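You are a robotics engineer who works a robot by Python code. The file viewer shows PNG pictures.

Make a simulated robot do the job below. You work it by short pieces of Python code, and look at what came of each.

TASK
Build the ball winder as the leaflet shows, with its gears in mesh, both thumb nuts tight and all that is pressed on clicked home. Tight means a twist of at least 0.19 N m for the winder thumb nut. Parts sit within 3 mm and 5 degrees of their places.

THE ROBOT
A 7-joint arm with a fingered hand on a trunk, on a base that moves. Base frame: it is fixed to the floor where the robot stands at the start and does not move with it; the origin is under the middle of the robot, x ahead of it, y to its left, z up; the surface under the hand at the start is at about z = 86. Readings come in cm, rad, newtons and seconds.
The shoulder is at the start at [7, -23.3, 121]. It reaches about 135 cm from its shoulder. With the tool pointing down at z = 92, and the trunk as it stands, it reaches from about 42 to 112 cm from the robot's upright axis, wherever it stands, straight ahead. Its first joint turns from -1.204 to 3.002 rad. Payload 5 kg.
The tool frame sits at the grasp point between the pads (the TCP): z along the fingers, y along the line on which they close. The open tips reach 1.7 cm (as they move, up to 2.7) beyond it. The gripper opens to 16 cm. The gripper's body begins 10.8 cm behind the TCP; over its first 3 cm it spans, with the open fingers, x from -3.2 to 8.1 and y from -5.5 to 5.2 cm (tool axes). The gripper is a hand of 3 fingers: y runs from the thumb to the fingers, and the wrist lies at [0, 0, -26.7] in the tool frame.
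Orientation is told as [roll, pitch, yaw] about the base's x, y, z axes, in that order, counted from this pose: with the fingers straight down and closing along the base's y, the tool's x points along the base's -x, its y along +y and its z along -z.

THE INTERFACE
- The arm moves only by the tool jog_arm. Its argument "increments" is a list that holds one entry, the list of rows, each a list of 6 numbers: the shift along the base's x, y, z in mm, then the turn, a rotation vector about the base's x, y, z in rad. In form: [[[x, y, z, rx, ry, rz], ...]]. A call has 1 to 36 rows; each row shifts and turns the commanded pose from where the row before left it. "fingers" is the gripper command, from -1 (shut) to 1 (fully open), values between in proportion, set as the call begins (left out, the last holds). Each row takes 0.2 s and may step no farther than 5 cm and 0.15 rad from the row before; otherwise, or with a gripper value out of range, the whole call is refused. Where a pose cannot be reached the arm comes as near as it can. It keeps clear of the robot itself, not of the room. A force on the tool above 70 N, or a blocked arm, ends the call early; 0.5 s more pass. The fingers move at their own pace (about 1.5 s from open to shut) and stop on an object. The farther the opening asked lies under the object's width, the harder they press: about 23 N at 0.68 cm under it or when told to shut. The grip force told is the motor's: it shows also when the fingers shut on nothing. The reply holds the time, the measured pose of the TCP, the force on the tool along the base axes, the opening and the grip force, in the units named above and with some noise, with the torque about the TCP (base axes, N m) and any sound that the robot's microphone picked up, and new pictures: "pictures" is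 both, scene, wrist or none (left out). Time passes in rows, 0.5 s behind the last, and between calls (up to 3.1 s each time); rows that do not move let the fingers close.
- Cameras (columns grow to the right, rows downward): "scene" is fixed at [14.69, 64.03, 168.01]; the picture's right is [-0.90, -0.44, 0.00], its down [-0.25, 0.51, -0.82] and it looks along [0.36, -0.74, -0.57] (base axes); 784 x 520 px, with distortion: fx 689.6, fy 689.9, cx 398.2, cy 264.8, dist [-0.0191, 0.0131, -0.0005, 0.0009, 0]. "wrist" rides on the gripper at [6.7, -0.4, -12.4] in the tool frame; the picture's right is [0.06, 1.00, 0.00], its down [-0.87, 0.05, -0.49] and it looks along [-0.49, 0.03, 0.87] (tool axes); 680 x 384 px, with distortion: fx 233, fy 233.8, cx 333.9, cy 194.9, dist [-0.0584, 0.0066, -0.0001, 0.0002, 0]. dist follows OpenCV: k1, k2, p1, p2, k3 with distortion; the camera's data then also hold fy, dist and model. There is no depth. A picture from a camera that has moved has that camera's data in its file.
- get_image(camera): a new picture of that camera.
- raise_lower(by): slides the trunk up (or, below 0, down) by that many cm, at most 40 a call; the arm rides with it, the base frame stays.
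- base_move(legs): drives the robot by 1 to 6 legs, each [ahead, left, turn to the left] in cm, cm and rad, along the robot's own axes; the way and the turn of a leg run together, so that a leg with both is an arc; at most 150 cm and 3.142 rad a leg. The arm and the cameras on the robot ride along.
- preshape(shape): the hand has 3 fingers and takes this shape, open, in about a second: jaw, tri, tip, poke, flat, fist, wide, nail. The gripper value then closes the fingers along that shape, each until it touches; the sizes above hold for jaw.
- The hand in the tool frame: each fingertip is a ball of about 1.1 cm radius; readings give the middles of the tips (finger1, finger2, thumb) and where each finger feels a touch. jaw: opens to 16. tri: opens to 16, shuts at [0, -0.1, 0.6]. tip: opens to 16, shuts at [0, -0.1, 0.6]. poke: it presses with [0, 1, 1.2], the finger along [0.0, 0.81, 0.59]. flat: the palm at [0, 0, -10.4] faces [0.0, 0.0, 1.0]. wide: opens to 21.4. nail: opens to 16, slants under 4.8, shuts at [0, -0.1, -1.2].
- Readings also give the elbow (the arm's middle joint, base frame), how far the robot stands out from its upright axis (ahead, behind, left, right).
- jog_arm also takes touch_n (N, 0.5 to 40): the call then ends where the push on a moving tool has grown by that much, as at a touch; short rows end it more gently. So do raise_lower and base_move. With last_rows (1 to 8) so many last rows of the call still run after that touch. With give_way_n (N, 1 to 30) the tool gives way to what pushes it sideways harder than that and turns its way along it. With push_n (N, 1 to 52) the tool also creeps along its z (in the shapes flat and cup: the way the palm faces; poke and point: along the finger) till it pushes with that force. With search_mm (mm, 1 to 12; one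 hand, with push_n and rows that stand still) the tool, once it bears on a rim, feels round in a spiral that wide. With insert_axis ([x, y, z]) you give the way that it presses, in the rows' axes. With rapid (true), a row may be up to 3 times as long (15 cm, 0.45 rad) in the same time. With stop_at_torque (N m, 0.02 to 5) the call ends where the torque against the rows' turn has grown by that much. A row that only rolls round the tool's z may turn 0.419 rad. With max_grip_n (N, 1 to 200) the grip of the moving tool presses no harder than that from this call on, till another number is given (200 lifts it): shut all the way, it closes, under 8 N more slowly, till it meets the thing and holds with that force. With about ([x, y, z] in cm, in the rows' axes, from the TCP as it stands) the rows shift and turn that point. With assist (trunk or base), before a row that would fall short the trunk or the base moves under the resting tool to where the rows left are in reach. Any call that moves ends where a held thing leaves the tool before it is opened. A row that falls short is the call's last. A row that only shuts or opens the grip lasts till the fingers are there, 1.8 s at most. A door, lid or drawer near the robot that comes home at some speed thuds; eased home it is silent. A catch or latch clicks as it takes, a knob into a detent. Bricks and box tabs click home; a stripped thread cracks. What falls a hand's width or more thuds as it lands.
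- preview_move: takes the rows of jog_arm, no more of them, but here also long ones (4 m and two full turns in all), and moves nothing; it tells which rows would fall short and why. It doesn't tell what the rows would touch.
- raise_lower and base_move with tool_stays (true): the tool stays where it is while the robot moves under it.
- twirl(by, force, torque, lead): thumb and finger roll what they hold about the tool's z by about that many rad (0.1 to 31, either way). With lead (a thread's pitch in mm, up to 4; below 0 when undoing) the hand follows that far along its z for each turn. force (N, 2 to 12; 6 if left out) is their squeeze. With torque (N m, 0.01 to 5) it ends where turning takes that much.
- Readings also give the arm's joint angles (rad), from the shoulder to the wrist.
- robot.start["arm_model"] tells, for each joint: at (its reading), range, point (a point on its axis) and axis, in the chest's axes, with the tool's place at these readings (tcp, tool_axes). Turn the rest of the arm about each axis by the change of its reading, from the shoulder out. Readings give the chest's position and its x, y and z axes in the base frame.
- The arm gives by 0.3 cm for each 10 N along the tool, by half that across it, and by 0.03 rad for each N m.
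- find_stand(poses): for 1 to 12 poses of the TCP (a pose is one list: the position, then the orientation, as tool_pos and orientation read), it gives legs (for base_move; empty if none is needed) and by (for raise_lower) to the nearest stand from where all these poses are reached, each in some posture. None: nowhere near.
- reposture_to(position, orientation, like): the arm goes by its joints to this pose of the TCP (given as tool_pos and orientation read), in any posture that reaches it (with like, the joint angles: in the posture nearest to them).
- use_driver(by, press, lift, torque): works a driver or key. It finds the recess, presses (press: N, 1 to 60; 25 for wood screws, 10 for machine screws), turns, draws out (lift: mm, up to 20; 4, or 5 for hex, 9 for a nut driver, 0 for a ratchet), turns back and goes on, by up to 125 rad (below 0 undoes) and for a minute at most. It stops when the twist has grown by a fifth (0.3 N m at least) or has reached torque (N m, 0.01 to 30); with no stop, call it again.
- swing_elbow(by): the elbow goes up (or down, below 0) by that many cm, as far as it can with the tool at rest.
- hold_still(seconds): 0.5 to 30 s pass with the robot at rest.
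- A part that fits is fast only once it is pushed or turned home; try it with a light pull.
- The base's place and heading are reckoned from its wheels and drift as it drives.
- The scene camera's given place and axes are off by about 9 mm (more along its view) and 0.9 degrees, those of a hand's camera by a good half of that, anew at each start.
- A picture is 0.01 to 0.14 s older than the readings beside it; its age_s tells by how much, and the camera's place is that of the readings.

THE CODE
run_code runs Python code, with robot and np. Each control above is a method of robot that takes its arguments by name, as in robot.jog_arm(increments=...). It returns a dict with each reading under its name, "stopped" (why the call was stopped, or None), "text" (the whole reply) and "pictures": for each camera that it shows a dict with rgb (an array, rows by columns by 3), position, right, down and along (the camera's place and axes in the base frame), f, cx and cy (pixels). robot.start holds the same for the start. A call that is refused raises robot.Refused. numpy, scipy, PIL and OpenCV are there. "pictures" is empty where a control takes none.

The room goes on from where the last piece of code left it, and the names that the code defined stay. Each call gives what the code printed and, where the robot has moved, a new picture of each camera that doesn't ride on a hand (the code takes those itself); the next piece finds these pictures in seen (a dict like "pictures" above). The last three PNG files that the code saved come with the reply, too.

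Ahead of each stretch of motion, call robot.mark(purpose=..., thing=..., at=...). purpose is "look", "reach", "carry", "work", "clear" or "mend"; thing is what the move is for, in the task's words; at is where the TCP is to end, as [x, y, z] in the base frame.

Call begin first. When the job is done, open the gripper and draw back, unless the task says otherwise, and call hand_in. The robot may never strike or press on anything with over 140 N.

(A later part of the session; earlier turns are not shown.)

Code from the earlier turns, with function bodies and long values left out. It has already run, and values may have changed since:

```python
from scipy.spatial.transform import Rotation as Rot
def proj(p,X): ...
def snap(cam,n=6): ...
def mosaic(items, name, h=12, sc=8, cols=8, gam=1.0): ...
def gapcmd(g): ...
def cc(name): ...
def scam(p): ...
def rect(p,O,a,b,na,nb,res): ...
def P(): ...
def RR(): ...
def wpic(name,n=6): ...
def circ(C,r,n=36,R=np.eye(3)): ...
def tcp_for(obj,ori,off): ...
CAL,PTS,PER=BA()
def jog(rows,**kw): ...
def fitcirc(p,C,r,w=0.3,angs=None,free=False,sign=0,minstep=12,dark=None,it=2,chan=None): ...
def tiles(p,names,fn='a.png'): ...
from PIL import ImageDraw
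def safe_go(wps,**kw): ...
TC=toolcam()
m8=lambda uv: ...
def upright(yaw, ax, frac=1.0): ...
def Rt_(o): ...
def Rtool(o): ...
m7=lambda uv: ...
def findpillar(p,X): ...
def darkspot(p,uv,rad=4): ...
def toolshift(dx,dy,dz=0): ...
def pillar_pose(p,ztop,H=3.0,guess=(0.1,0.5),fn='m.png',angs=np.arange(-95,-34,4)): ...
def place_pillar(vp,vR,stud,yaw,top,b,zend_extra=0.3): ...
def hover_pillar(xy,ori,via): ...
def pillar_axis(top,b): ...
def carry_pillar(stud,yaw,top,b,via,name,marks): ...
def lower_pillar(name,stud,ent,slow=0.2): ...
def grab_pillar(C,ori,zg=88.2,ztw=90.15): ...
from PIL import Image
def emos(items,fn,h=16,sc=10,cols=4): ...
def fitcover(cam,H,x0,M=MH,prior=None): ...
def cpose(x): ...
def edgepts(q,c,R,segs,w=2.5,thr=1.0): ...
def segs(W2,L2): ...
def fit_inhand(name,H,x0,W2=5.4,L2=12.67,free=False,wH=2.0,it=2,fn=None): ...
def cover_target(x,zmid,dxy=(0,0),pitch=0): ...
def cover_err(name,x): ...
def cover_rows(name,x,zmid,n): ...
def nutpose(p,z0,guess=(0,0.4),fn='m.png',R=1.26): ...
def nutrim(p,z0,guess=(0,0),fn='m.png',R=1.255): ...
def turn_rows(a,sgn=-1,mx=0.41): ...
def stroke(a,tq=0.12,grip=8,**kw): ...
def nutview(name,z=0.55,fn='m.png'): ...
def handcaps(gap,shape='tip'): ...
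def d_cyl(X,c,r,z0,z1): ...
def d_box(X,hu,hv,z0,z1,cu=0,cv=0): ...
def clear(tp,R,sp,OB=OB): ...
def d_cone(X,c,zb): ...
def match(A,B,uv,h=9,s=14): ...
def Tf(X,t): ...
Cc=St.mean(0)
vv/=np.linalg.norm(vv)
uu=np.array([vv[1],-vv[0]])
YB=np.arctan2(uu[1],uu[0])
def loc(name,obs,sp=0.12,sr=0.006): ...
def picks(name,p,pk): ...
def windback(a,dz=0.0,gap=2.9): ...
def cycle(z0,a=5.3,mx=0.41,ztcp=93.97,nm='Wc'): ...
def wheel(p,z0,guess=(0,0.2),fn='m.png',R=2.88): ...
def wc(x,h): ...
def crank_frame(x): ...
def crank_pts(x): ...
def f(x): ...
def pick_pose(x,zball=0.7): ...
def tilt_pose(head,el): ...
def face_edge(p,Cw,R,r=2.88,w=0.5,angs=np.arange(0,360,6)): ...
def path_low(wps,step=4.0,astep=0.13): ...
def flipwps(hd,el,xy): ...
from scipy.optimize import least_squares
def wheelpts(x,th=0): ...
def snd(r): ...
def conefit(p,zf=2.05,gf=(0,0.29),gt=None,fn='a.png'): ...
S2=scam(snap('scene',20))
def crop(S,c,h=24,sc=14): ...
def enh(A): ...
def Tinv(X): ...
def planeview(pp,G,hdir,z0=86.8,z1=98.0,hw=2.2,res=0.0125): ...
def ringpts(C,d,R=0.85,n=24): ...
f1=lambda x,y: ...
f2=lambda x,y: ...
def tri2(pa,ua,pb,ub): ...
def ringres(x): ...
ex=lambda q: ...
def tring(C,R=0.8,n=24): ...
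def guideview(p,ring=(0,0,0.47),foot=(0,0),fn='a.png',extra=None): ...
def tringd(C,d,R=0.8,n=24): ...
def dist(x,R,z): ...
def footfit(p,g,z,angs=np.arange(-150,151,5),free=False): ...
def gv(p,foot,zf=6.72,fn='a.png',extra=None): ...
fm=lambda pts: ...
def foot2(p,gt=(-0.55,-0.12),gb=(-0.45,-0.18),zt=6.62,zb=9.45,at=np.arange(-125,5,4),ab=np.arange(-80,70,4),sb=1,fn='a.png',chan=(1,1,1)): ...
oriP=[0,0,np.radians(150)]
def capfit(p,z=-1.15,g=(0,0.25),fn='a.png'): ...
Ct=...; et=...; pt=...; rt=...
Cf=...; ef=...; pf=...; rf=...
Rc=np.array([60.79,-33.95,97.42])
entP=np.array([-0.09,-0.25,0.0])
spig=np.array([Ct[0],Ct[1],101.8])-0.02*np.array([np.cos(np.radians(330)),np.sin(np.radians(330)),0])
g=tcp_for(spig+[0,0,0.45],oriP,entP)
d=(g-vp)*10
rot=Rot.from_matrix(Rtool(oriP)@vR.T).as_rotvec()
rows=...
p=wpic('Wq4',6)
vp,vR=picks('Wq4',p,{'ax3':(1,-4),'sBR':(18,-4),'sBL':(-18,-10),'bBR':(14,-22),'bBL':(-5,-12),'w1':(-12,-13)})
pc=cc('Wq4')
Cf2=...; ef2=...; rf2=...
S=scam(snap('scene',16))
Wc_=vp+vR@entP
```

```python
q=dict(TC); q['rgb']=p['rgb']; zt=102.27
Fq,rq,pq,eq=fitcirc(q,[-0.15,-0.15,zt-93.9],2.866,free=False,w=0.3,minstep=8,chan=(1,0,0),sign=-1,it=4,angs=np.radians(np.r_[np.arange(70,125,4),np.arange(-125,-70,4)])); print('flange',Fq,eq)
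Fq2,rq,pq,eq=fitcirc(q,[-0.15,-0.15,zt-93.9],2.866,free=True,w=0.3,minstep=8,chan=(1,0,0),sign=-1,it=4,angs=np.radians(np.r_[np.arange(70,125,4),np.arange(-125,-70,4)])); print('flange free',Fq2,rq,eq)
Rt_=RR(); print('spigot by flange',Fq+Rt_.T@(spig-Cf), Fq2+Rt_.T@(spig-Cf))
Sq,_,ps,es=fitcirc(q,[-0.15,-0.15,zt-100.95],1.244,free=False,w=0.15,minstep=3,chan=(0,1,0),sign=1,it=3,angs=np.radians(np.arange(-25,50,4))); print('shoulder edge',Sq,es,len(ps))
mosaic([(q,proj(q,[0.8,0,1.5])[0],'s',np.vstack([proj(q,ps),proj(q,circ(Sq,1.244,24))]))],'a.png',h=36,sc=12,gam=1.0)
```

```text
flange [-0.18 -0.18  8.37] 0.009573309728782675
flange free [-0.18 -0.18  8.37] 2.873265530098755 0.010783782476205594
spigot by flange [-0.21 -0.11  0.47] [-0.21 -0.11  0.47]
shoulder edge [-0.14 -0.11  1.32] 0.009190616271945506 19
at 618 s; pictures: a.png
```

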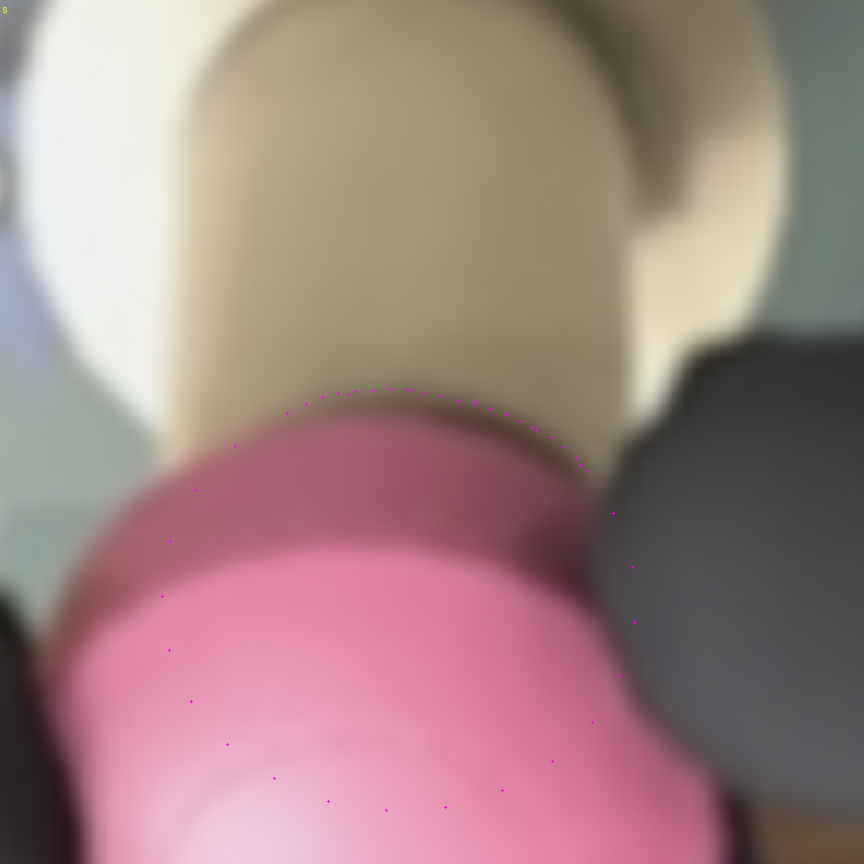

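```python
rows=[toolshift(-0.11,0.13,0.1),[0,0,-1.5,0,0,0]]+[[0,0,-1.5,0,0,0]]*4+[[0,0,-2.2,0,0,0]]*4
r=jog(rows,touch_n=3); snd(r)
p=wpic('Wq5',6); C1,C2=capfit(p,g=(-0.1,-0.25),fn='m.png')
q=dict(TC); q['rgb']=p['rgb']; zt=P()[2]
Fq,rq,pq,eq=fitcirc(q,[-0.1,-0.25,zt-93.9],2.866,free=False,w=0.3,minstep=8,chan=(1,0,0),sign=-1,it=4,angs=np.radians(np.r_[np.arange(70,115,4),np.arange(-125,-70,4)])); print('flange',Fq,eq,'spigot',Fq+RR().T@(spig-Cf))
S=scam(snap('scene',12)); mosaic([(S,proj(S,Ct+[0,0,1])[0],'s')],'b.png',h=26,sc=16,gam=1.0)
```

```text
t 619.5 TP [ 52.73 -39.55 101.57] [0.004, 0.001, 2.624] read [52.53, -39.63, 101.5] F [0.2, 0.1, 0.0] T [0.0, -0.02, -0.04] gap 1.72 grip 6.4 stop stopped in row 7: the force on the tool changed by as much as was asked; the commanded pose now lies on the row's line, as far along as the tool got
    fingertips: [[1.46, 1.55, -1.14], [-1.47, 1.54, -1.08], [-0.06, -2.7, -1.32]]
    touch: [[0.96, 0.89, -0.91], [-1.0, 0.87, -0.79], [-0.02, -1.89, -0.96]]
    stopped in row 7: the force on the tool changed by as much as was asked; the commanded pose now lies on the row's line, as far along as the tool got
SOUND: []
top [-0.19 -0.25 -1.15] 1.612 42 0.01 z by size -1.23 bottom [-0.1  -0.26  0.  ] 0.002
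flange [-0.17 -0.23  7.67] 0.00962867076238072 spigot [-0.18 -0.15 -0.23]
at 619 s; pictures: scene, m.png, b.png
```

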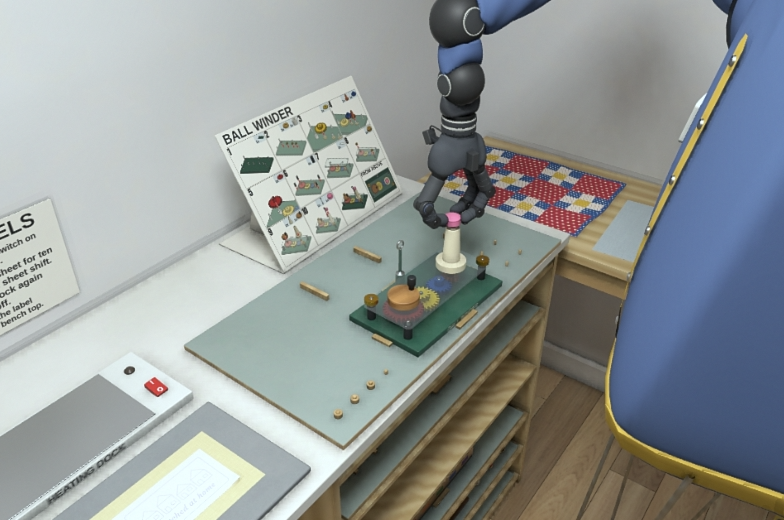

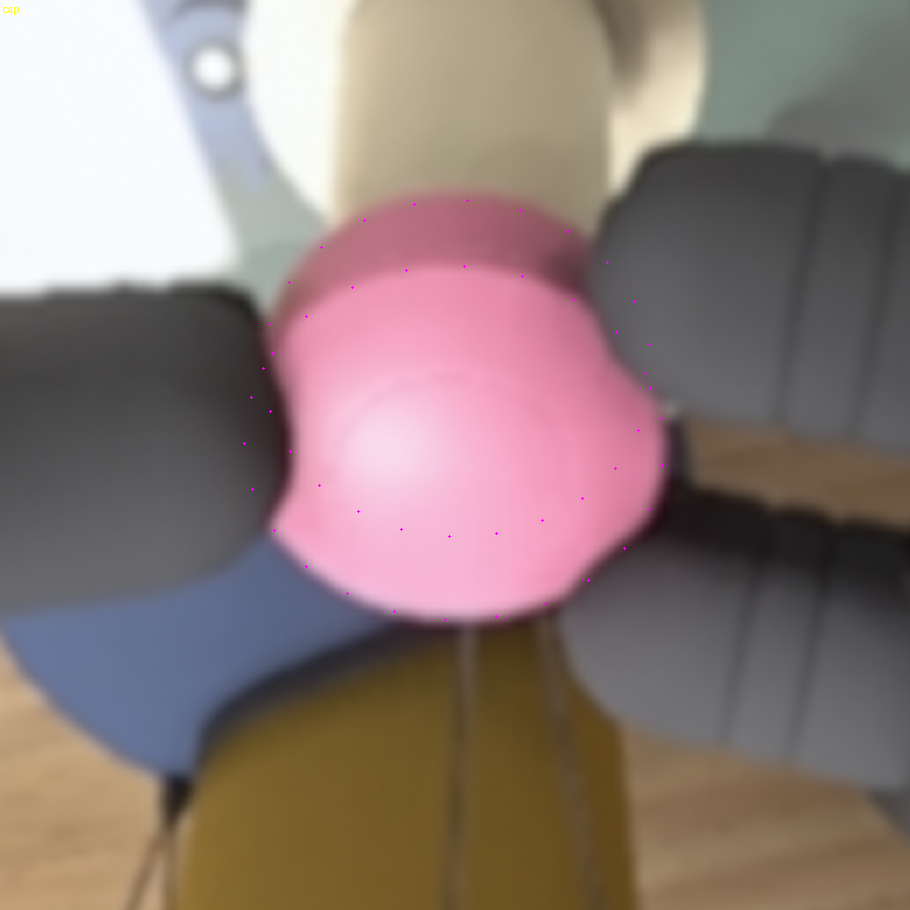

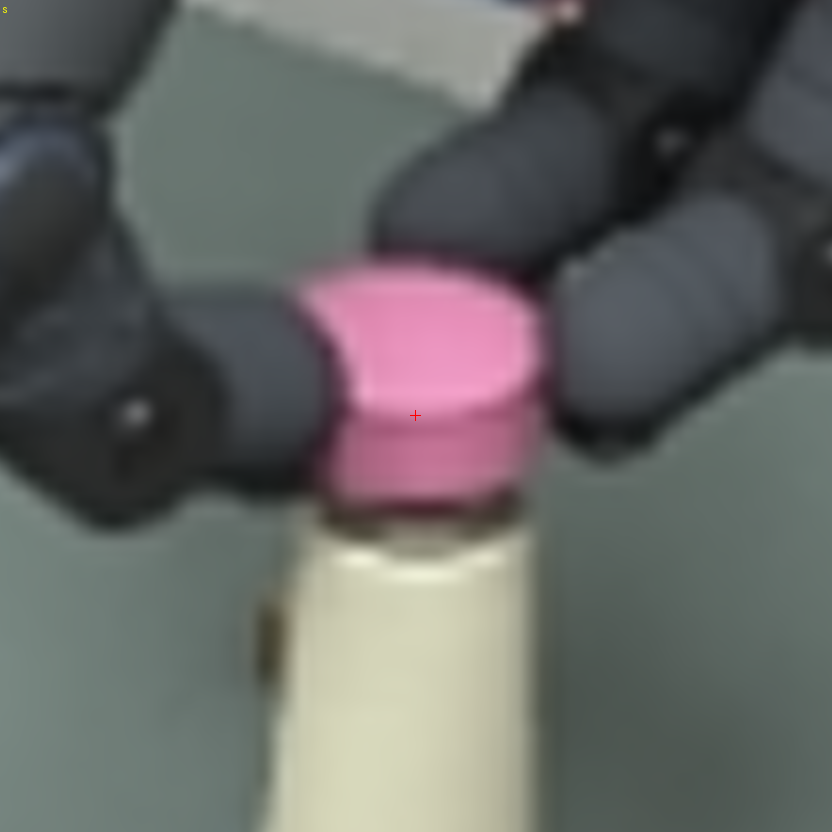

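```python
def capoff(nm):
    p=wpic(nm,5); C1,C2=capfit(p,g=(-0.1,-0.25),fn=None)
    q=dict(TC); q['rgb']=p['rgb']; zt=P()[2]
    Fq,rq,pq,eq=fitcirc(q,[-0.1,-0.25,zt-93.9],2.866,free=False,w=0.3,minstep=8,chan=(1,0,0),sign=-1,it=4,angs=np.radians(np.r_[np.arange(70,112,4),np.arange(-125,-70,4)]))
    sp=Fq+RR().T@(spig-Cf); o_=sp[:2]-C2[:2]; print('flange',Fq,round(eq,3),'spigot',sp,'offset',o_); return o_
r=jog([toolshift(-0.10,0.11,-0.12),[0,0,0,0,0,0]])
o_=capoff('Wq6')
```

```text
t 620.0 TP [ 52.48 -39.53 101.62] [0.003, -0.0, 2.623] read [52.34, -39.82, 101.77] F [-0.3, 0.1, 0.3] T [0.0, -0.02, 0.01] gap 1.72 grip 5.9 stop None
    fingertips: [[1.46, 1.55, -1.14], [-1.47, 1.54, -1.08], [-0.06, -2.7, -1.32]]
    touch: [[0.9, 0.88, -0.88], [-1.06, 0.94, -0.77], [0.0, -1.87, -1.06]]
top [-0.19 -0.26 -1.15] 1.614 42 0.009 z by size -1.24 bottom [-0.09 -0.27  0.  ] 0.005
flange [-0.05 -0.44  7.72] 0.005 spigot [-0.07 -0.36 -0.18] offset [ 0.02 -0.1 ]
at 620 s; pictures: scene
```

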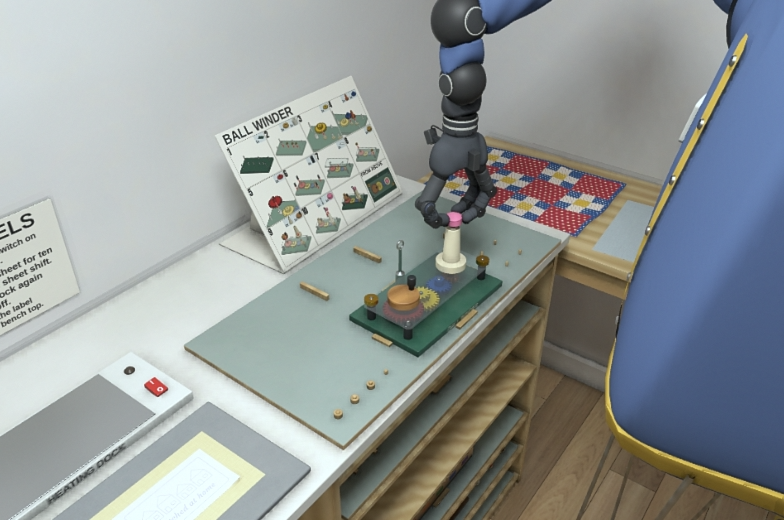

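```python
r=jog([[0,0,-1.5,0,0,0]]*3+[[0,0,-2.2,0,0,0]]*4,touch_n=4); snd(r)
o_=capoff('Wq7')
S=scam(snap('scene',12)); mosaic([(S,proj(S,Ct+[0,0,1])[0],'s')],'b.png',h=26,sc=16,gam=1.0)
```

```text
t 622.0 TP [ 52.53 -39.54 100.83] [0.004, -0.001, 2.625] read [52.32, -39.71, 100.68] F [0.6, 0.4, 0.4] T [-0.03, -0.04, 0.02] gap 1.72 grip 6.6 stop stopped in row 7: the force on the tool changed by as much as was asked; the commanded pose now lies on the row's line, as far along as the tool got
    fingertips: [[1.46, 1.55, -1.14], [-1.5, 1.66, -1.2], [-0.06, -2.7, -1.32]]
    touch: [[1.02, 0.82, -0.97], [-1.01, 0.9, -1.02], [-0.09, -1.85, -0.88]]
    stopped in row 7: the force on the tool changed by as much as was asked; the commanded pose now lies on the row's line, as far along as the tool got
SOUND: []
top [-0.23 -0.26 -1.15] 1.625 42 0.007 z by size -1.31 bottom [-0.13 -0.27  0.  ] 0.003
flange [-0.08 -0.41  6.93] 0.009 spigot [-0.1  -0.33 -0.97] offset [ 0.02 -0.06]
at 622 s; pictures: scene, b.png
```

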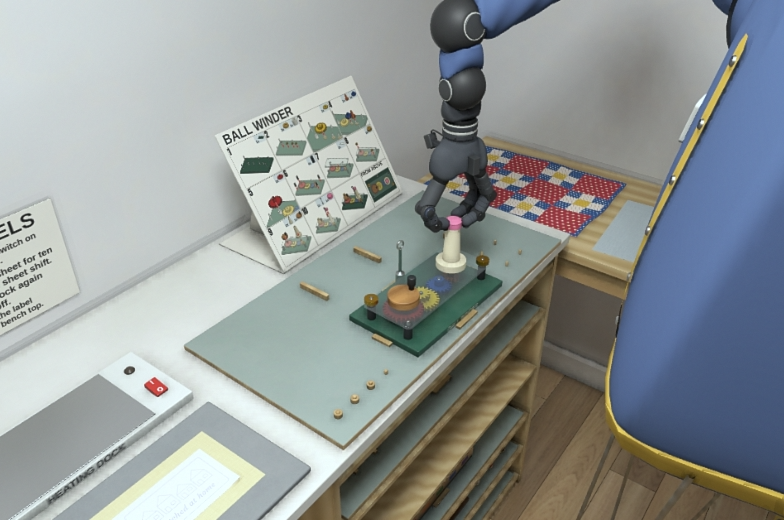

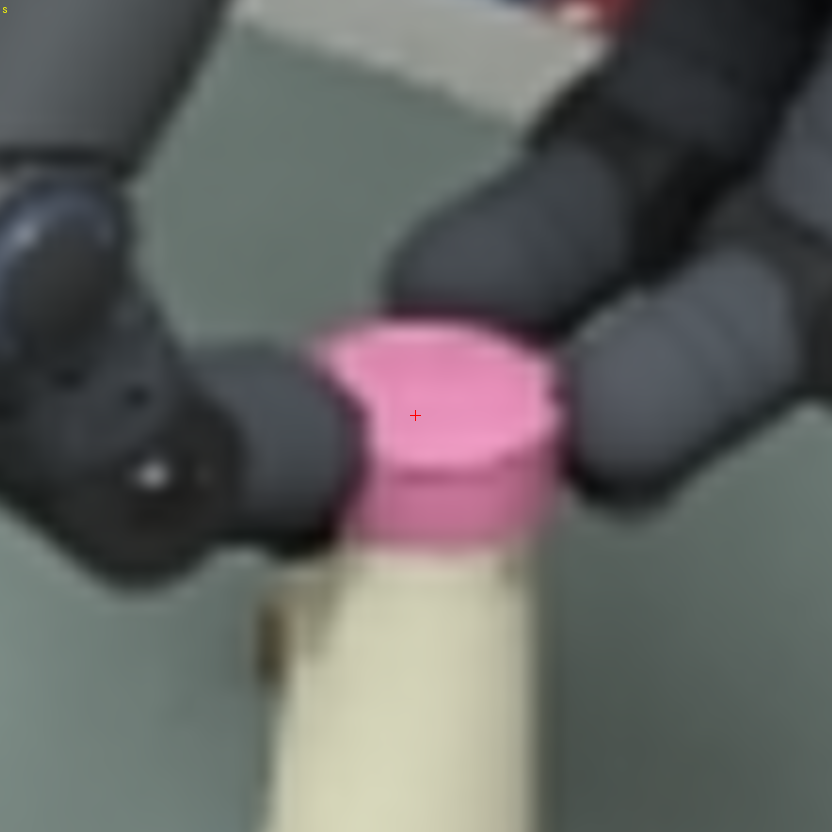

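```python
robot.mark(purpose='work',thing='pink cap',at=[52.5,-39.55,101.8])
r=jog([[0,0,0,0,0,0],[0,0,0,0,0,0],toolshift(-0.05,-0.05,-0.9),toolshift(-0.05,-0.05,-0.9)],fingers=gapcmd(3.6),max_grip_n=200)
p=wpic('Wq8',4); C1,C2=capfit(p,z=0.5,g=(0,-0.15),fn='m.png')
S=scam(snap('scene',12)); mosaic([(S,proj(S,Ct+[0,0,1])[0],'s')],'b.png',h=26,sc=16,gam=1.0)
```

```text
t 624.1 TP [ 52.53 -39.38 102.54] [0.004, -0.001, 2.627] read [52.45, -39.64, 102.42] F [0.4, 1.1, 0.0] T [0.0, -0.01, -0.01] gap 3.57 grip 0.0 stop None
    fingertips: [[1.44, 2.94, -1.2], [-1.44, 2.79, -1.04], [0.01, -3.0, -1.27]]
    heard: snap
top [-0.18 -0.18  0.5 ] 1.613 42 0.006 z by size 0.4 bottom [-0.11 -0.19  1.65] 0.003
at 624 s; pictures: scene, m.png, b.png
```

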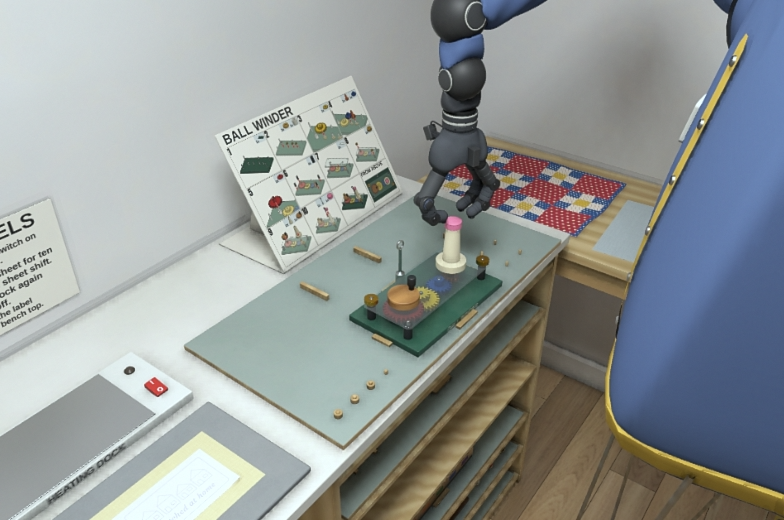

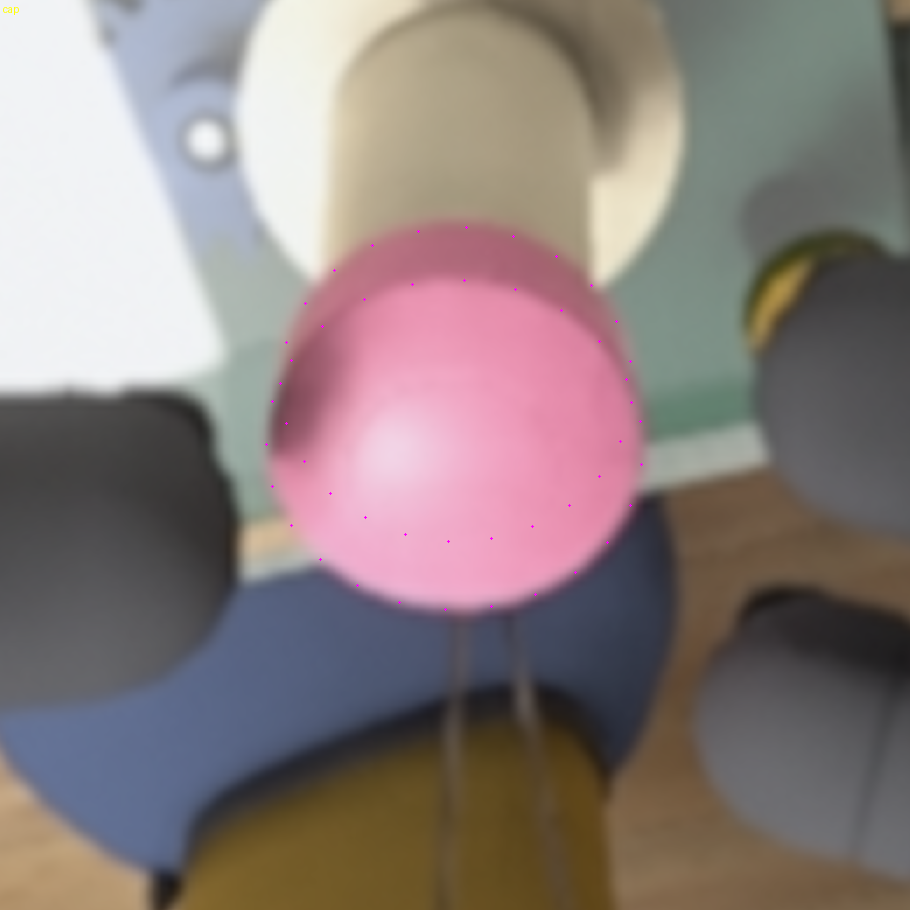

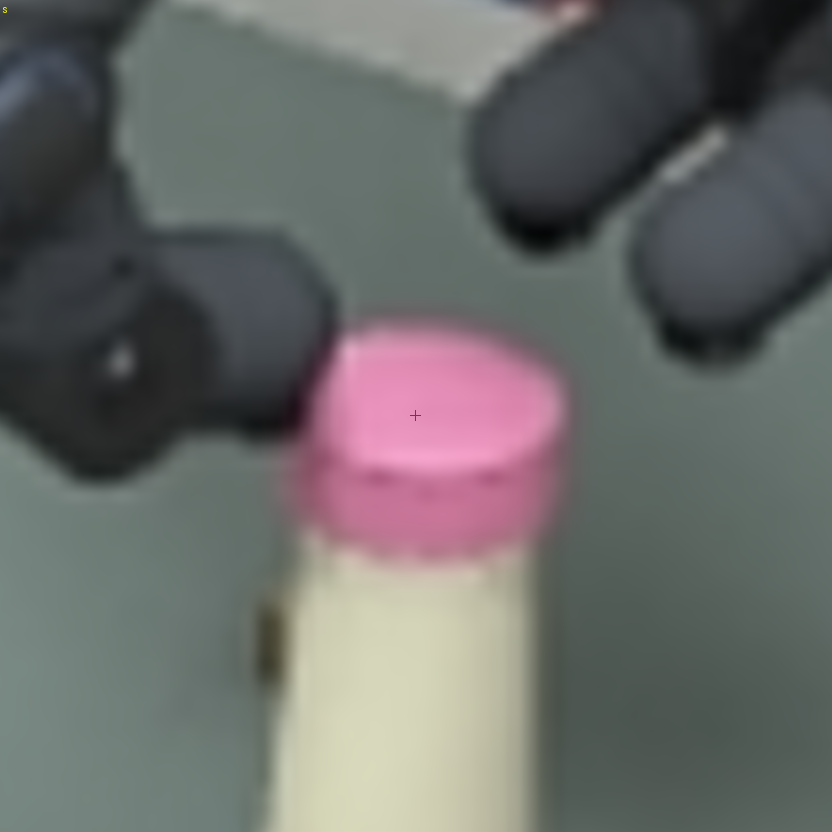

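```python
r=jog([toolshift(-0.08,0.0,0.7),toolshift(0,0,0.7),toolshift(0,0,0.4)]); 
r=jog([[0,0,0,0,0,0]]*6,fingers=-1,max_grip_n=6); snd(r)
Sa=scam(snap('scene',16)); p=wpic('Wq9',3); capfit(p,z=-1.3,g=(-0.1,-0.2),fn=None)
r=jog([[0,0,1.3,0,0,0]]*4+[[0,0,0,0,0,0]],touch_n=3); snd(r)
Sb=scam(snap('scene',16)); p=wpic('Wq10',3); capfit(p,z=-1.3,g=(-0.1,-0.2),fn=None)
c=np.array([52.5,-39.1,96.0]); A=crop(Sa,c,h=40); B=crop(Sb,c,h=40)
im=Image.new('RGB',(480*3,480))
for i,t in enumerate([np.clip(A*1.2,0,255),np.clip(B*1.2,0,255),np.clip(128+(B-A)*3,0,255)]): im.paste(Image.fromarray(t.astype(np.uint8)).resize((480,480),Image.BICUBIC),(i*480,0))
im.save('a.png')
```

```text
t 625.0 TP [ 52.39 -39.36 100.62] [0.005, -0.002, 2.623] read [52.25, -39.52, 100.71] F [0.6, -0.3, 0.5] T [0.01, -0.01, -0.03] gap 3.57 grip 0.1 stop None
    fingertips: [[1.44, 2.94, -1.2], [-1.44, 2.79, -1.04], [0.01, -3.0, -1.27]]
t 626.8 TP [ 52.32 -39.3  100.7 ] [0.003, -0.001, 2.624] read [52.38, -39.52, 100.65] F [-0.5, 0.8, -0.6] T [0.01, 0.02, 0.01] gap 2.31 grip 5.4 stop None
    mean force: [0.1, -0.05, -0.01]
    fingertips: [[1.56, 2.16, -1.15], [-1.46, 2.05, -1.19], [0.07, -2.48, -1.43]]
    touch: [[0.94, 1.39, -1.24], [-1.01, 1.23, -1.15], [0.04, -1.48, -1.23]]
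SOUND: []
top [-0.07  0.19 -1.3 ] 1.624 42 0.007 z by size -1.46 bottom [ 0.01  0.19 -0.15] 0.002
t 628.0 TP [ 52.41 -39.4  101.28] [0.005, -0.001, 2.625] read [52.35, -39.38, 101.12] F [0.2, 0.1, -0.1] T [-0.04, 0.02, 0.01] gap 2.3 grip 5.8 stop None
    fingertips: [[1.56, 2.16, -1.15], [-1.46, 2.05, -1.19], [0.07, -2.48, -1.43]]
    touch: [[0.97, 1.39, -1.19], [-1.06, 1.32, -1.22], [-0.03, -1.45, -1.21]]
SOUND: []
top [-0.05  0.18 -1.3 ] 1.629 42 0.009 z by size -1.49 bottom [ 0.02  0.19 -0.15] 0.002
at 628 s; pictures: scene, a.png
```

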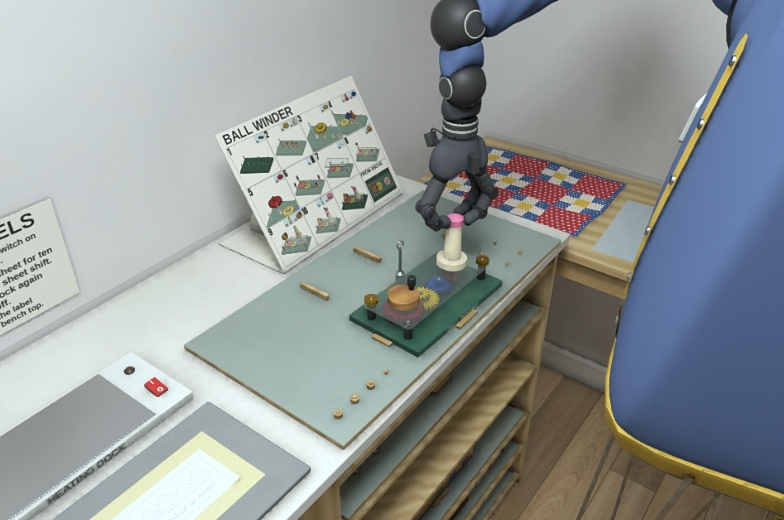

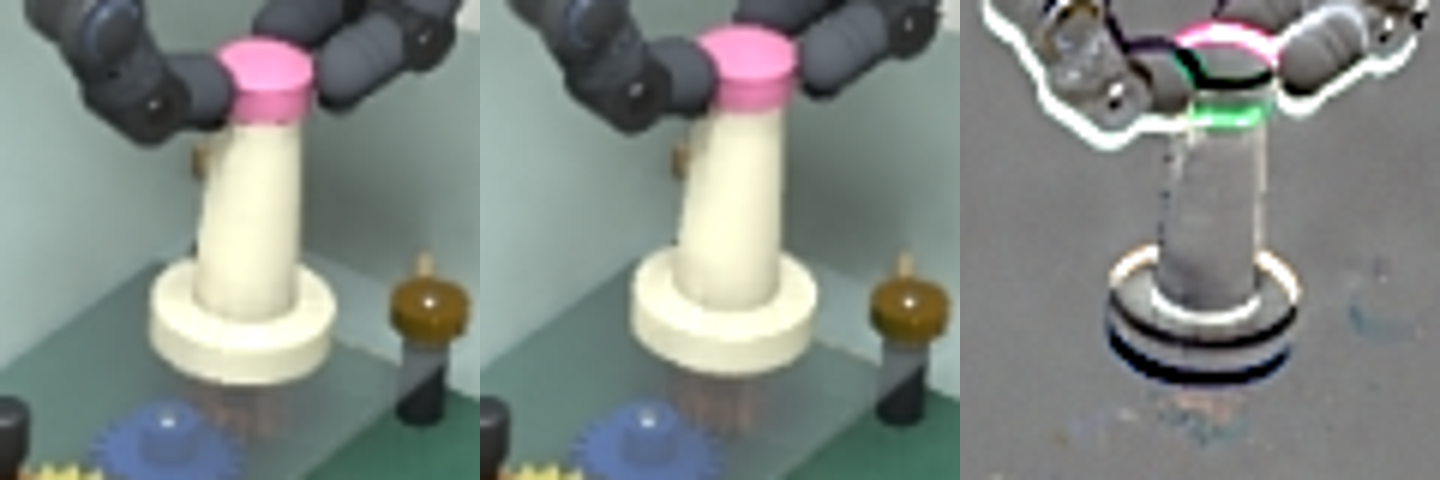

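```python
r=jog([toolshift(0,-0.12,0.15),toolshift(0,-0.12,0.15)]+[[0,0,-1.5,0,0,0]]*4,touch_n=3); snd(r)
robot.mark(purpose='clear',thing='pink cap',at=[52.5,-39.3,104.5])
r=jog([[0,0,0,0,0,0],[0,0,0,0,0,0],[0,0,8,0,0,0],[0,0,14,0,0,0],[0,0,12,0,0,0]],fingers=gapcmd(4.4),max_grip_n=200); snd(r)
p=wpic('Wz1',16)
tiles(p,['ax2','ax3','sBR','sFR','sBL','bBR','bBL','w1','w2','w3','peg'])
Image.fromarray(np.clip(p['rgb'],0,255).astype(np.uint8)).resize((1360,768),Image.LANCZOS).save('b.png')
```

```text
t 629.9 TP [ 52.45 -39.24 100.73] [0.006, -0.001, 2.624] read [52.32, -39.37, 100.66] F [-0.6, 0.5, 0.7] T [-0.02, -0.02, -0.03] gap 2.3 grip 6.1 stop stopped in row 6: the force on the tool changed by as much as was asked; the commanded pose now lies on the row's line, as far along as the tool got
    fingertips: [[1.56, 2.16, -1.15], [-1.46, 2.05, -1.19], [0.07, -2.48, -1.43]]
    touch: [[0.99, 1.37, -1.17], [-1.03, 1.28, -1.24], [-0.01, -1.56, -1.19]]
    stopped in row 6: the force on the tool changed by as much as was asked; the commanded pose now lies on the row's line, as far along as the tool got
SOUND: []
t 632.2 TP [ 52.39 -39.23 103.94] [0.003, 0.001, 2.624] read [52.41, -39.39, 104.04] F [-0.6, 0.3, -0.4] T [0.01, -0.03, -0.04] gap 4.62 grip 0.1 stop None
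    fingertips: [[1.48, 3.21, -1.22], [-1.48, 3.21, -1.23], [0.06, -3.5, -1.32]]
SOUND: []
['ax2', 'ax3', 'sBR', 'sFR', 'sBL', 'bBR', 'bBL', 'w1', 'w2', 'w3', 'peg']
at 632 s; pictures: scene, a.png, b.png
```

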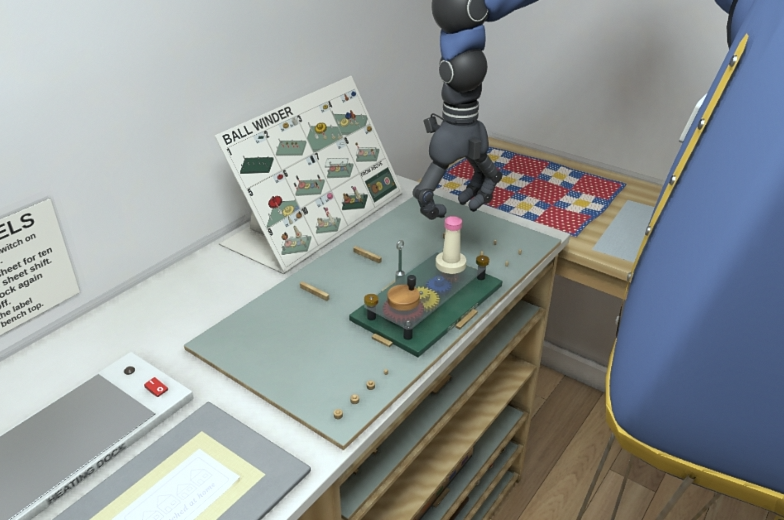

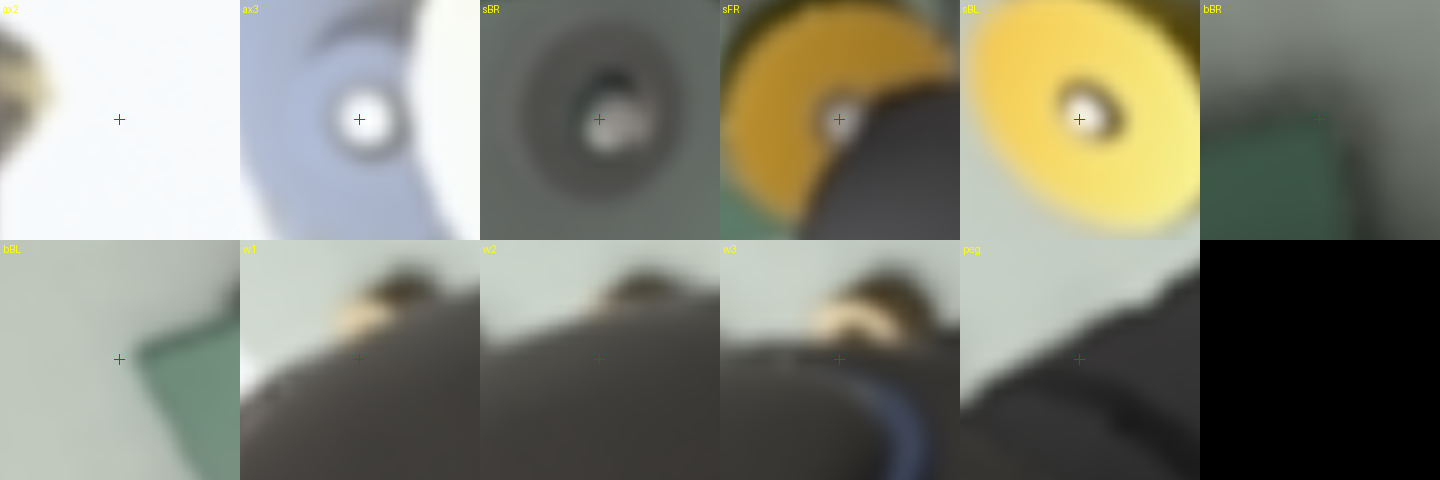

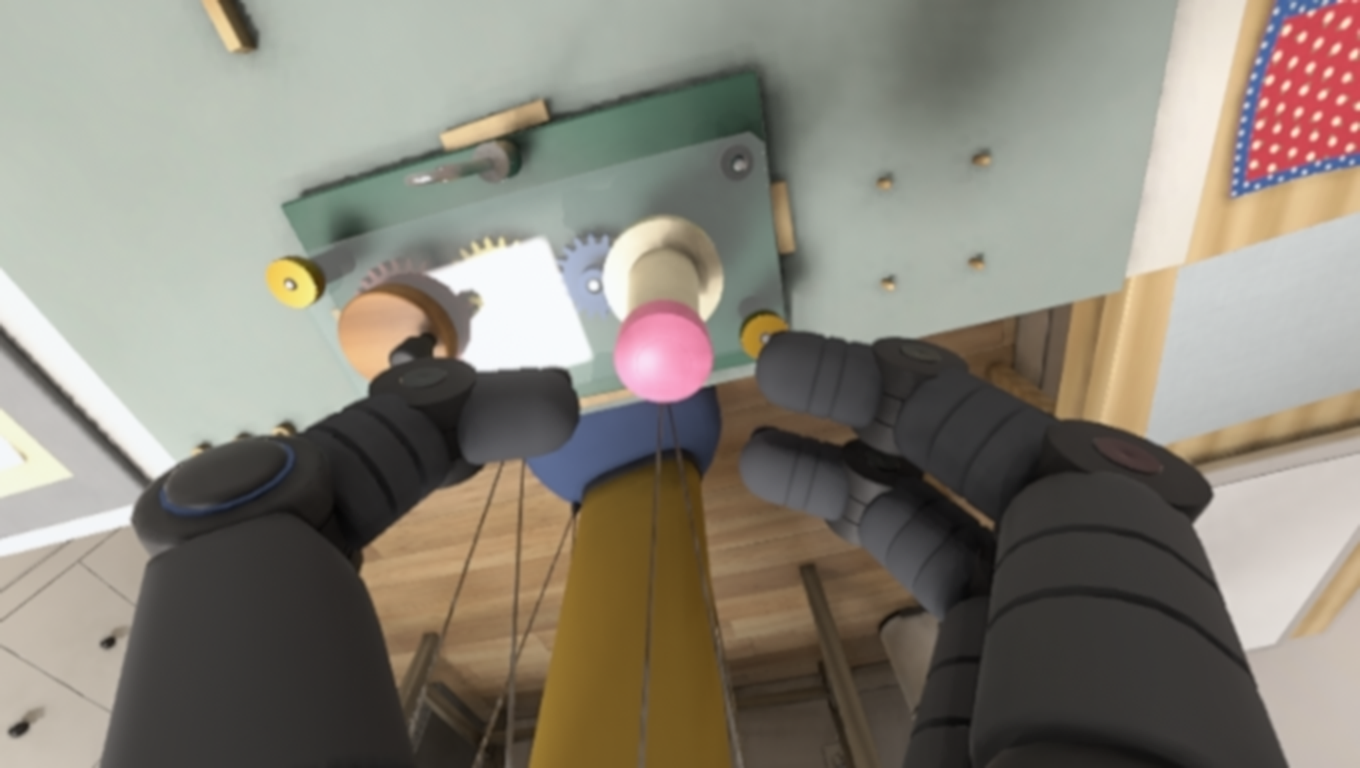

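```python
vp,vR=picks('Wz1',p,{'ax3':(6,-1),'sBR':(12,7),'sFR':(4,2),'sBL':(2,-5),'bBR':(17,-9),'bBL':(14,-4)})
pc=cc('Wz1')
Cp3,rp3,_,e3=fitcirc(pc,[52.5,-39.13,102.15],1.6,free=True,w=0.4,minstep=10,chan=(1,-1,0),sign=-1,it=4,angs=np.radians(np.arange(150-100,150+101,5)))
Cf3,rf3,_,e4=fitcirc(pc,[52.5,-39.13,93.9],2.866,free=True,w=0.3,minstep=8,chan=(1,0,0),sign=-1,it=4,angs=np.radians(np.r_[np.arange(330+70,330+120,4),np.arange(330-120,330-70,4)]))
print('cap',Cp3,rp3,'flange',Cf3,rf3,'axle',PTS['ax4'])
def topview(pq,z=97.42,hw=2.0,hv=3.0,res=0.008):
    a=np.r_[vv,0]*-1; b=np.r_[uu,0]*-1; o=np.array([60.79,-33.95,z])-a*hv-b*hw
    im=rect(pq,o,a,b,int(2*hv/res),int(2*hw/res),res); im=np.clip((im-im.min())/(np.percentile(im,99)-im.min())*255,0,255)
    im=Image.fromarray(im.astype(np.uint8)); d=ImageDraw.Draw(im)
    for s in np.arange(-hv,hv,0.25): d.point([((s+hv)/res,hw/res),((s+hv)/res+1,hw/res),((s+hv)/res,hw/res+1)],fill=(255,0,255))
    return im
ims=[topview(cc(n),hw=1.2,hv=2.8) for n in ('Wz1','Wq3','Wq4','Wq7','Wq8','Wy9')]
im=Image.new('RGB',(1400,900))
for i,t in enumerate(ims): im.paste(t,((i%2)*700,(i//2)*300))
im.save('a.png')
```

```text
Wz1 res {'ax3': [0.1, 0.0], 'sBR': [-0.1, -0.7], 'sFR': [0.4, 0.1], 'sBL': [0.5, -0.0], 'bBR': [-0.4, 0.7], 'bBL': [-0.5, -0.2]}
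pose [ 52.4  -39.21 103.87] [-0.   -0.    2.63]
cap [ 52.51 -39.25 102.15] 1.5863857416318643 flange [ 52.59 -39.19  93.9 ] 2.8559901607492986 axle [ 52.5  -39.13  91.38]
at 632 s; pictures: a.png
```

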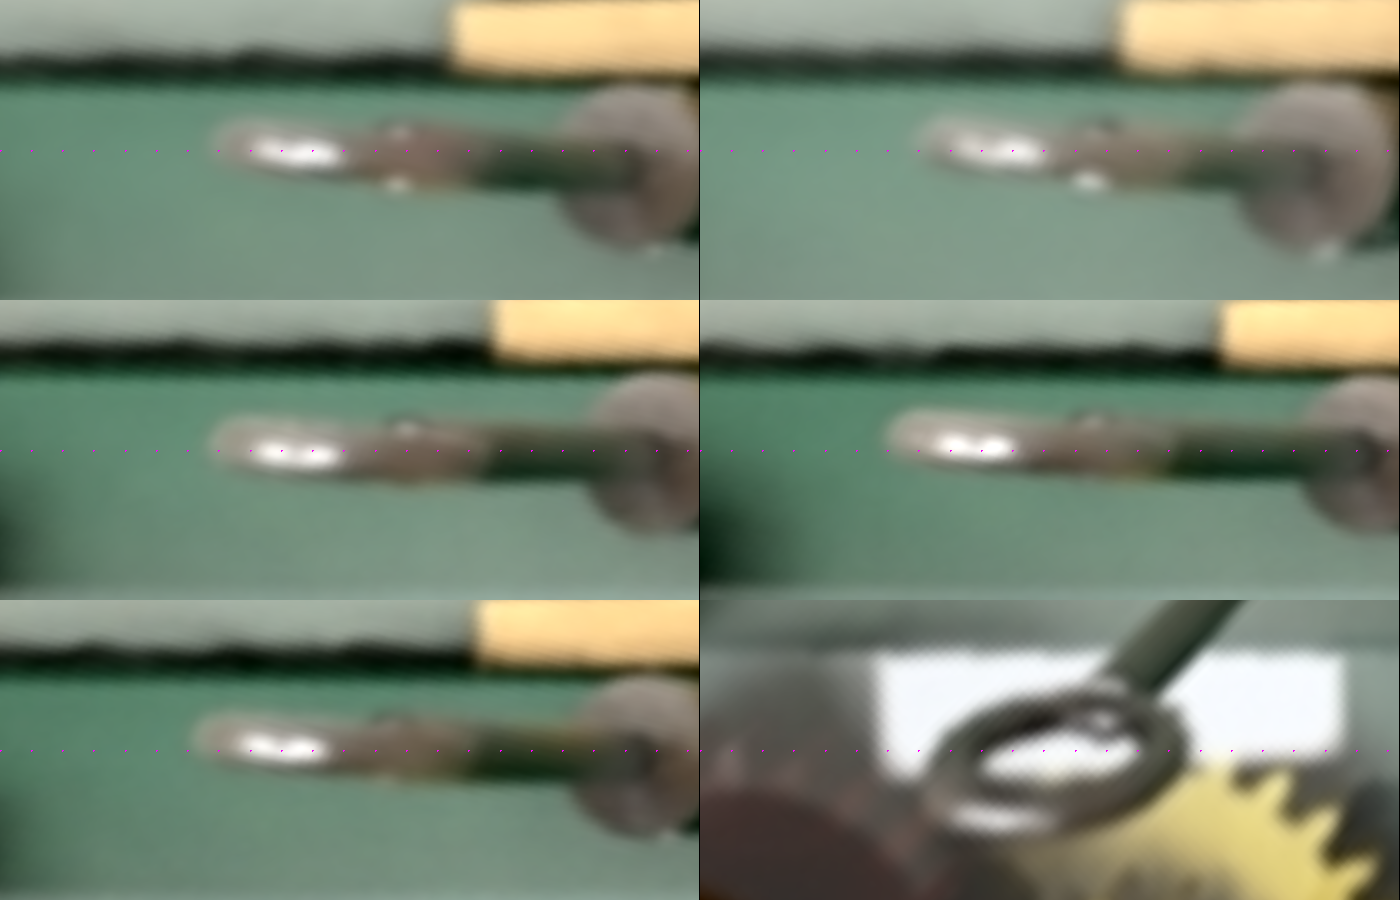

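```python
def ringangle(nm,z=97.42,res=0.01):
    pq=cc(nm); a=np.r_[vv,0]; b=np.r_[uu,0]; hv,hw=1.5,0.7
    im=rect(pq,np.array([60.79,-33.95,z])-a*hv-b*hw,a,b,int(2*hv/res),int(2*hw/res),res)
    sv=np.arange(im.shape[1])*res-hv; su=np.arange(im.shape[0])*res-hw
    ch=im[...,0]-im[...,1]; out=[]
    for j in range(0,im.shape[1]-10,10):
        c=ch[:,j:j+10].mean(1); bg=0.5*(c[:12].mean()+c[-12:].mean()); w=np.clip(c-bg-0.3*(c.max()-bg),0,None)
        out.append((sv[j+5],(w*su).sum()/w.sum(),c.max()-bg))
    out=np.array(out)
    # camera's sideways offset, and the base's back edge in the same picture
    cu=(pq['position'][:2]-[60.79,-33.95])@uu
    e=[]
    im2=rect(pq,np.r_[Cc+uu*7.4-vv*12,88.58],a,b,int(24/0.05),int(1.0/0.02),0.05) if False else None
    return out,cu
import matplotlib; matplotlib.use('Agg'); import matplotlib.pyplot as plt
fig,axs=plt.subplots(2,1,figsize=(10,8))
for nm in ('Wz1','Wq3','Wq4','Wq5','Wq7','Wq8','Wq10'):
    out,cu=ringangle(nm); good=out[:,2]>0.6*np.percentile(out[:,2],80); vs=out[good,0]
    m=(out[:,0]>vs.min()+0.25)&(out[:,0]<vs.max()-0.15)&good
    k=np.polyfit(out[m,0],out[m,1],1); print(nm,'cam u',round(cu,2),'range',vs.min().round(2),vs.max().round(2),'angle',np.degrees(k[0]).round(2))
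    axs[0].plot(out[:,0],out[:,1]-k[1],label=nm); axs[1].plot(out[:,0],out[:,2])
axs[0].set_ylim(-0.2,0.2); axs[0].grid(); axs[0].legend(); fig.savefig('a.png',dpi=80)
```

```text
Traceback (most recent call last):
  File "code268", line 15, in <module>
    import matplotlib; matplotlib.use('Agg'); import matplotlib.pyplot as plt
    ^^^^^^^^^^^^^^^^^
ModuleNotFoundError: No module named 'matplotlib'
at 632 s; pictures: none, as the robot has not moved
```

```python
for nm in ('Wz1','Wq3','Wq4','Wq5','Wq7','Wq8','Wq10'):
    out,cu=ringangle(nm); good=out[:,2]>0.6*np.percentile(out[:,2],80); vs=out[good,0]
    m=(out[:,0]>vs.min()+0.2)&(out[:,0]<vs.max()-0.2)&good
    k=np.polyfit(out[m,0],out[m,1],1)
    # base's back edge angle in the same picture
    pq=cc(nm); E=[]
    for v_ in np.r_[np.arange(-12,-4,0.5),np.arange(6,12.5,0.5)]:
        us=np.arange(7.3,8.3,0.02); X=np.array([np.r_[Cc+uu*u_+vv*v_,88.58] for u_ in us]); uv=proj(pq,X)
        from scipy.ndimage import map_coordinates,gaussian_filter1d
        c=map_coordinates(pq['rgb'][...,1]-pq['rgb'][...,0],[uv[:,1],uv[:,0]],order=3); d=-gaussian_filter1d(c,3,order=1); E.append((v_,us[np.argmax(d)]))
    E=np.array(E); kb=least_squares(lambda x:x[0]*E[:,0]+x[1]-E[:,1],[0,7.9],loss='cauchy',f_scale=0.03).x
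    print(nm,'cam u',round(cu,2),'range',vs.min().round(2),vs.max().round(2),'eye',np.degrees(k[0]).round(2),'base edge',np.degrees(kb[0]).round(2),' profile',(out[m,1]*100).round().astype(int))
```

```text
Wz1 cam u -0.47 range -1.45 0.95 eye -12.15 base edge 0.23  profile [66 66 44  7 -2 -5 -5 -5 -5 -5 -5 -4 -2  0  2  2  2  2  3  4]
Wq3 cam u -0.57 range -1.45 0.85 eye -16.93 base edge 0.23  profile [66 66 49 31 18  9  1 -3 -4 -4 -3 -2 -2  0  1  1  3  4  4]
Wq4 cam u -0.06 range -1.15 0.95 eye 1.98 base edge 0.11  profile [-1 -2 -2 -3 -3 -4 -4 -4 -3 -2 -1  0  1  1  2  3  3]
Wq5 cam u -0.07 range -1.05 0.95 eye 2.43 base edge 0.25  profile [ 7  7  7  8  8  8  8  8  8  9 10 11 12 12 13 13 14]
Wq7 cam u -0.23 range -1.45 1.15 eye 2.05 base edge 0.15  profile [6 3 1 0 0 1 2 2 2 1 2 3 4 5 6 7 7 8 8]
Wq8 cam u -0.27 range -1.45 1.15 eye -2.58 base edge 0.09  profile [41  2  2  2  1  1  1  0  0  0  0  1  2  2  4  4  5  7  8]
Wq10 cam u -0.38 range -1.45 1.05 eye 3.11 base edge 0.21  profile [ 7  5  5  6  5  4  4  4  6  7  7  8 10 10 11 12 13 14]
at 632 s; pictures: none, as the robot has not moved
```

```python
tgt=np.array([49.0,-36.5,117.0])
robot.mark(purpose='clear',thing='ball winder',at=[float(x) for x in tgt])
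r=safe_go([(P()+[0,0,4.0],None),(tgt,None)],step=3.0,fingers=1); snd(r)
p=wpic('Wz2',12)
Image.fromarray(np.clip(p['rgb'],0,255).astype(np.uint8)).crop((170,0,510,240)).resize((1360,960),Image.LANCZOS).save('b.png')
Sz=scam(snap('scene',20))
mosaic([(Sz,proj(Sz,[54,-32,93])[0],'final')],'a.png',h=85,sc=6,gam=0.85)
c=np.array([52.5,-39.1,90.0]); A=crop(S2,c); B=crop(Sz,c)
im=Image.new('RGB',(480*3,480))
for i,t in enumerate([np.clip(A*1.3,0,255),np.clip(B*1.3,0,255),np.clip(128+(B-A)*3,0,255)]): im.paste(Image.fromarray(t.astype(np.uint8)).resize((480,480),Image.BICUBIC),(i*480,0))
im.save('m.png')
```

```text
t 633.9 TP [ 49.16 -36.55 117.04] [0.002, 0.003, 2.625] read [49.06, -36.59, 117.07] F [-0.2, 0.2, -0.2] T [-0.01, 0.02, 0.0] gap 15.87 grip 0.0 stop None
    fingertips: [[1.57, 9.02, 0.67], [-1.5, 9.04, 0.58], [-0.01, -9.19, 0.52]]
SOUND: []
at 634 s; pictures: scene, b.png, a.png, m.png
```

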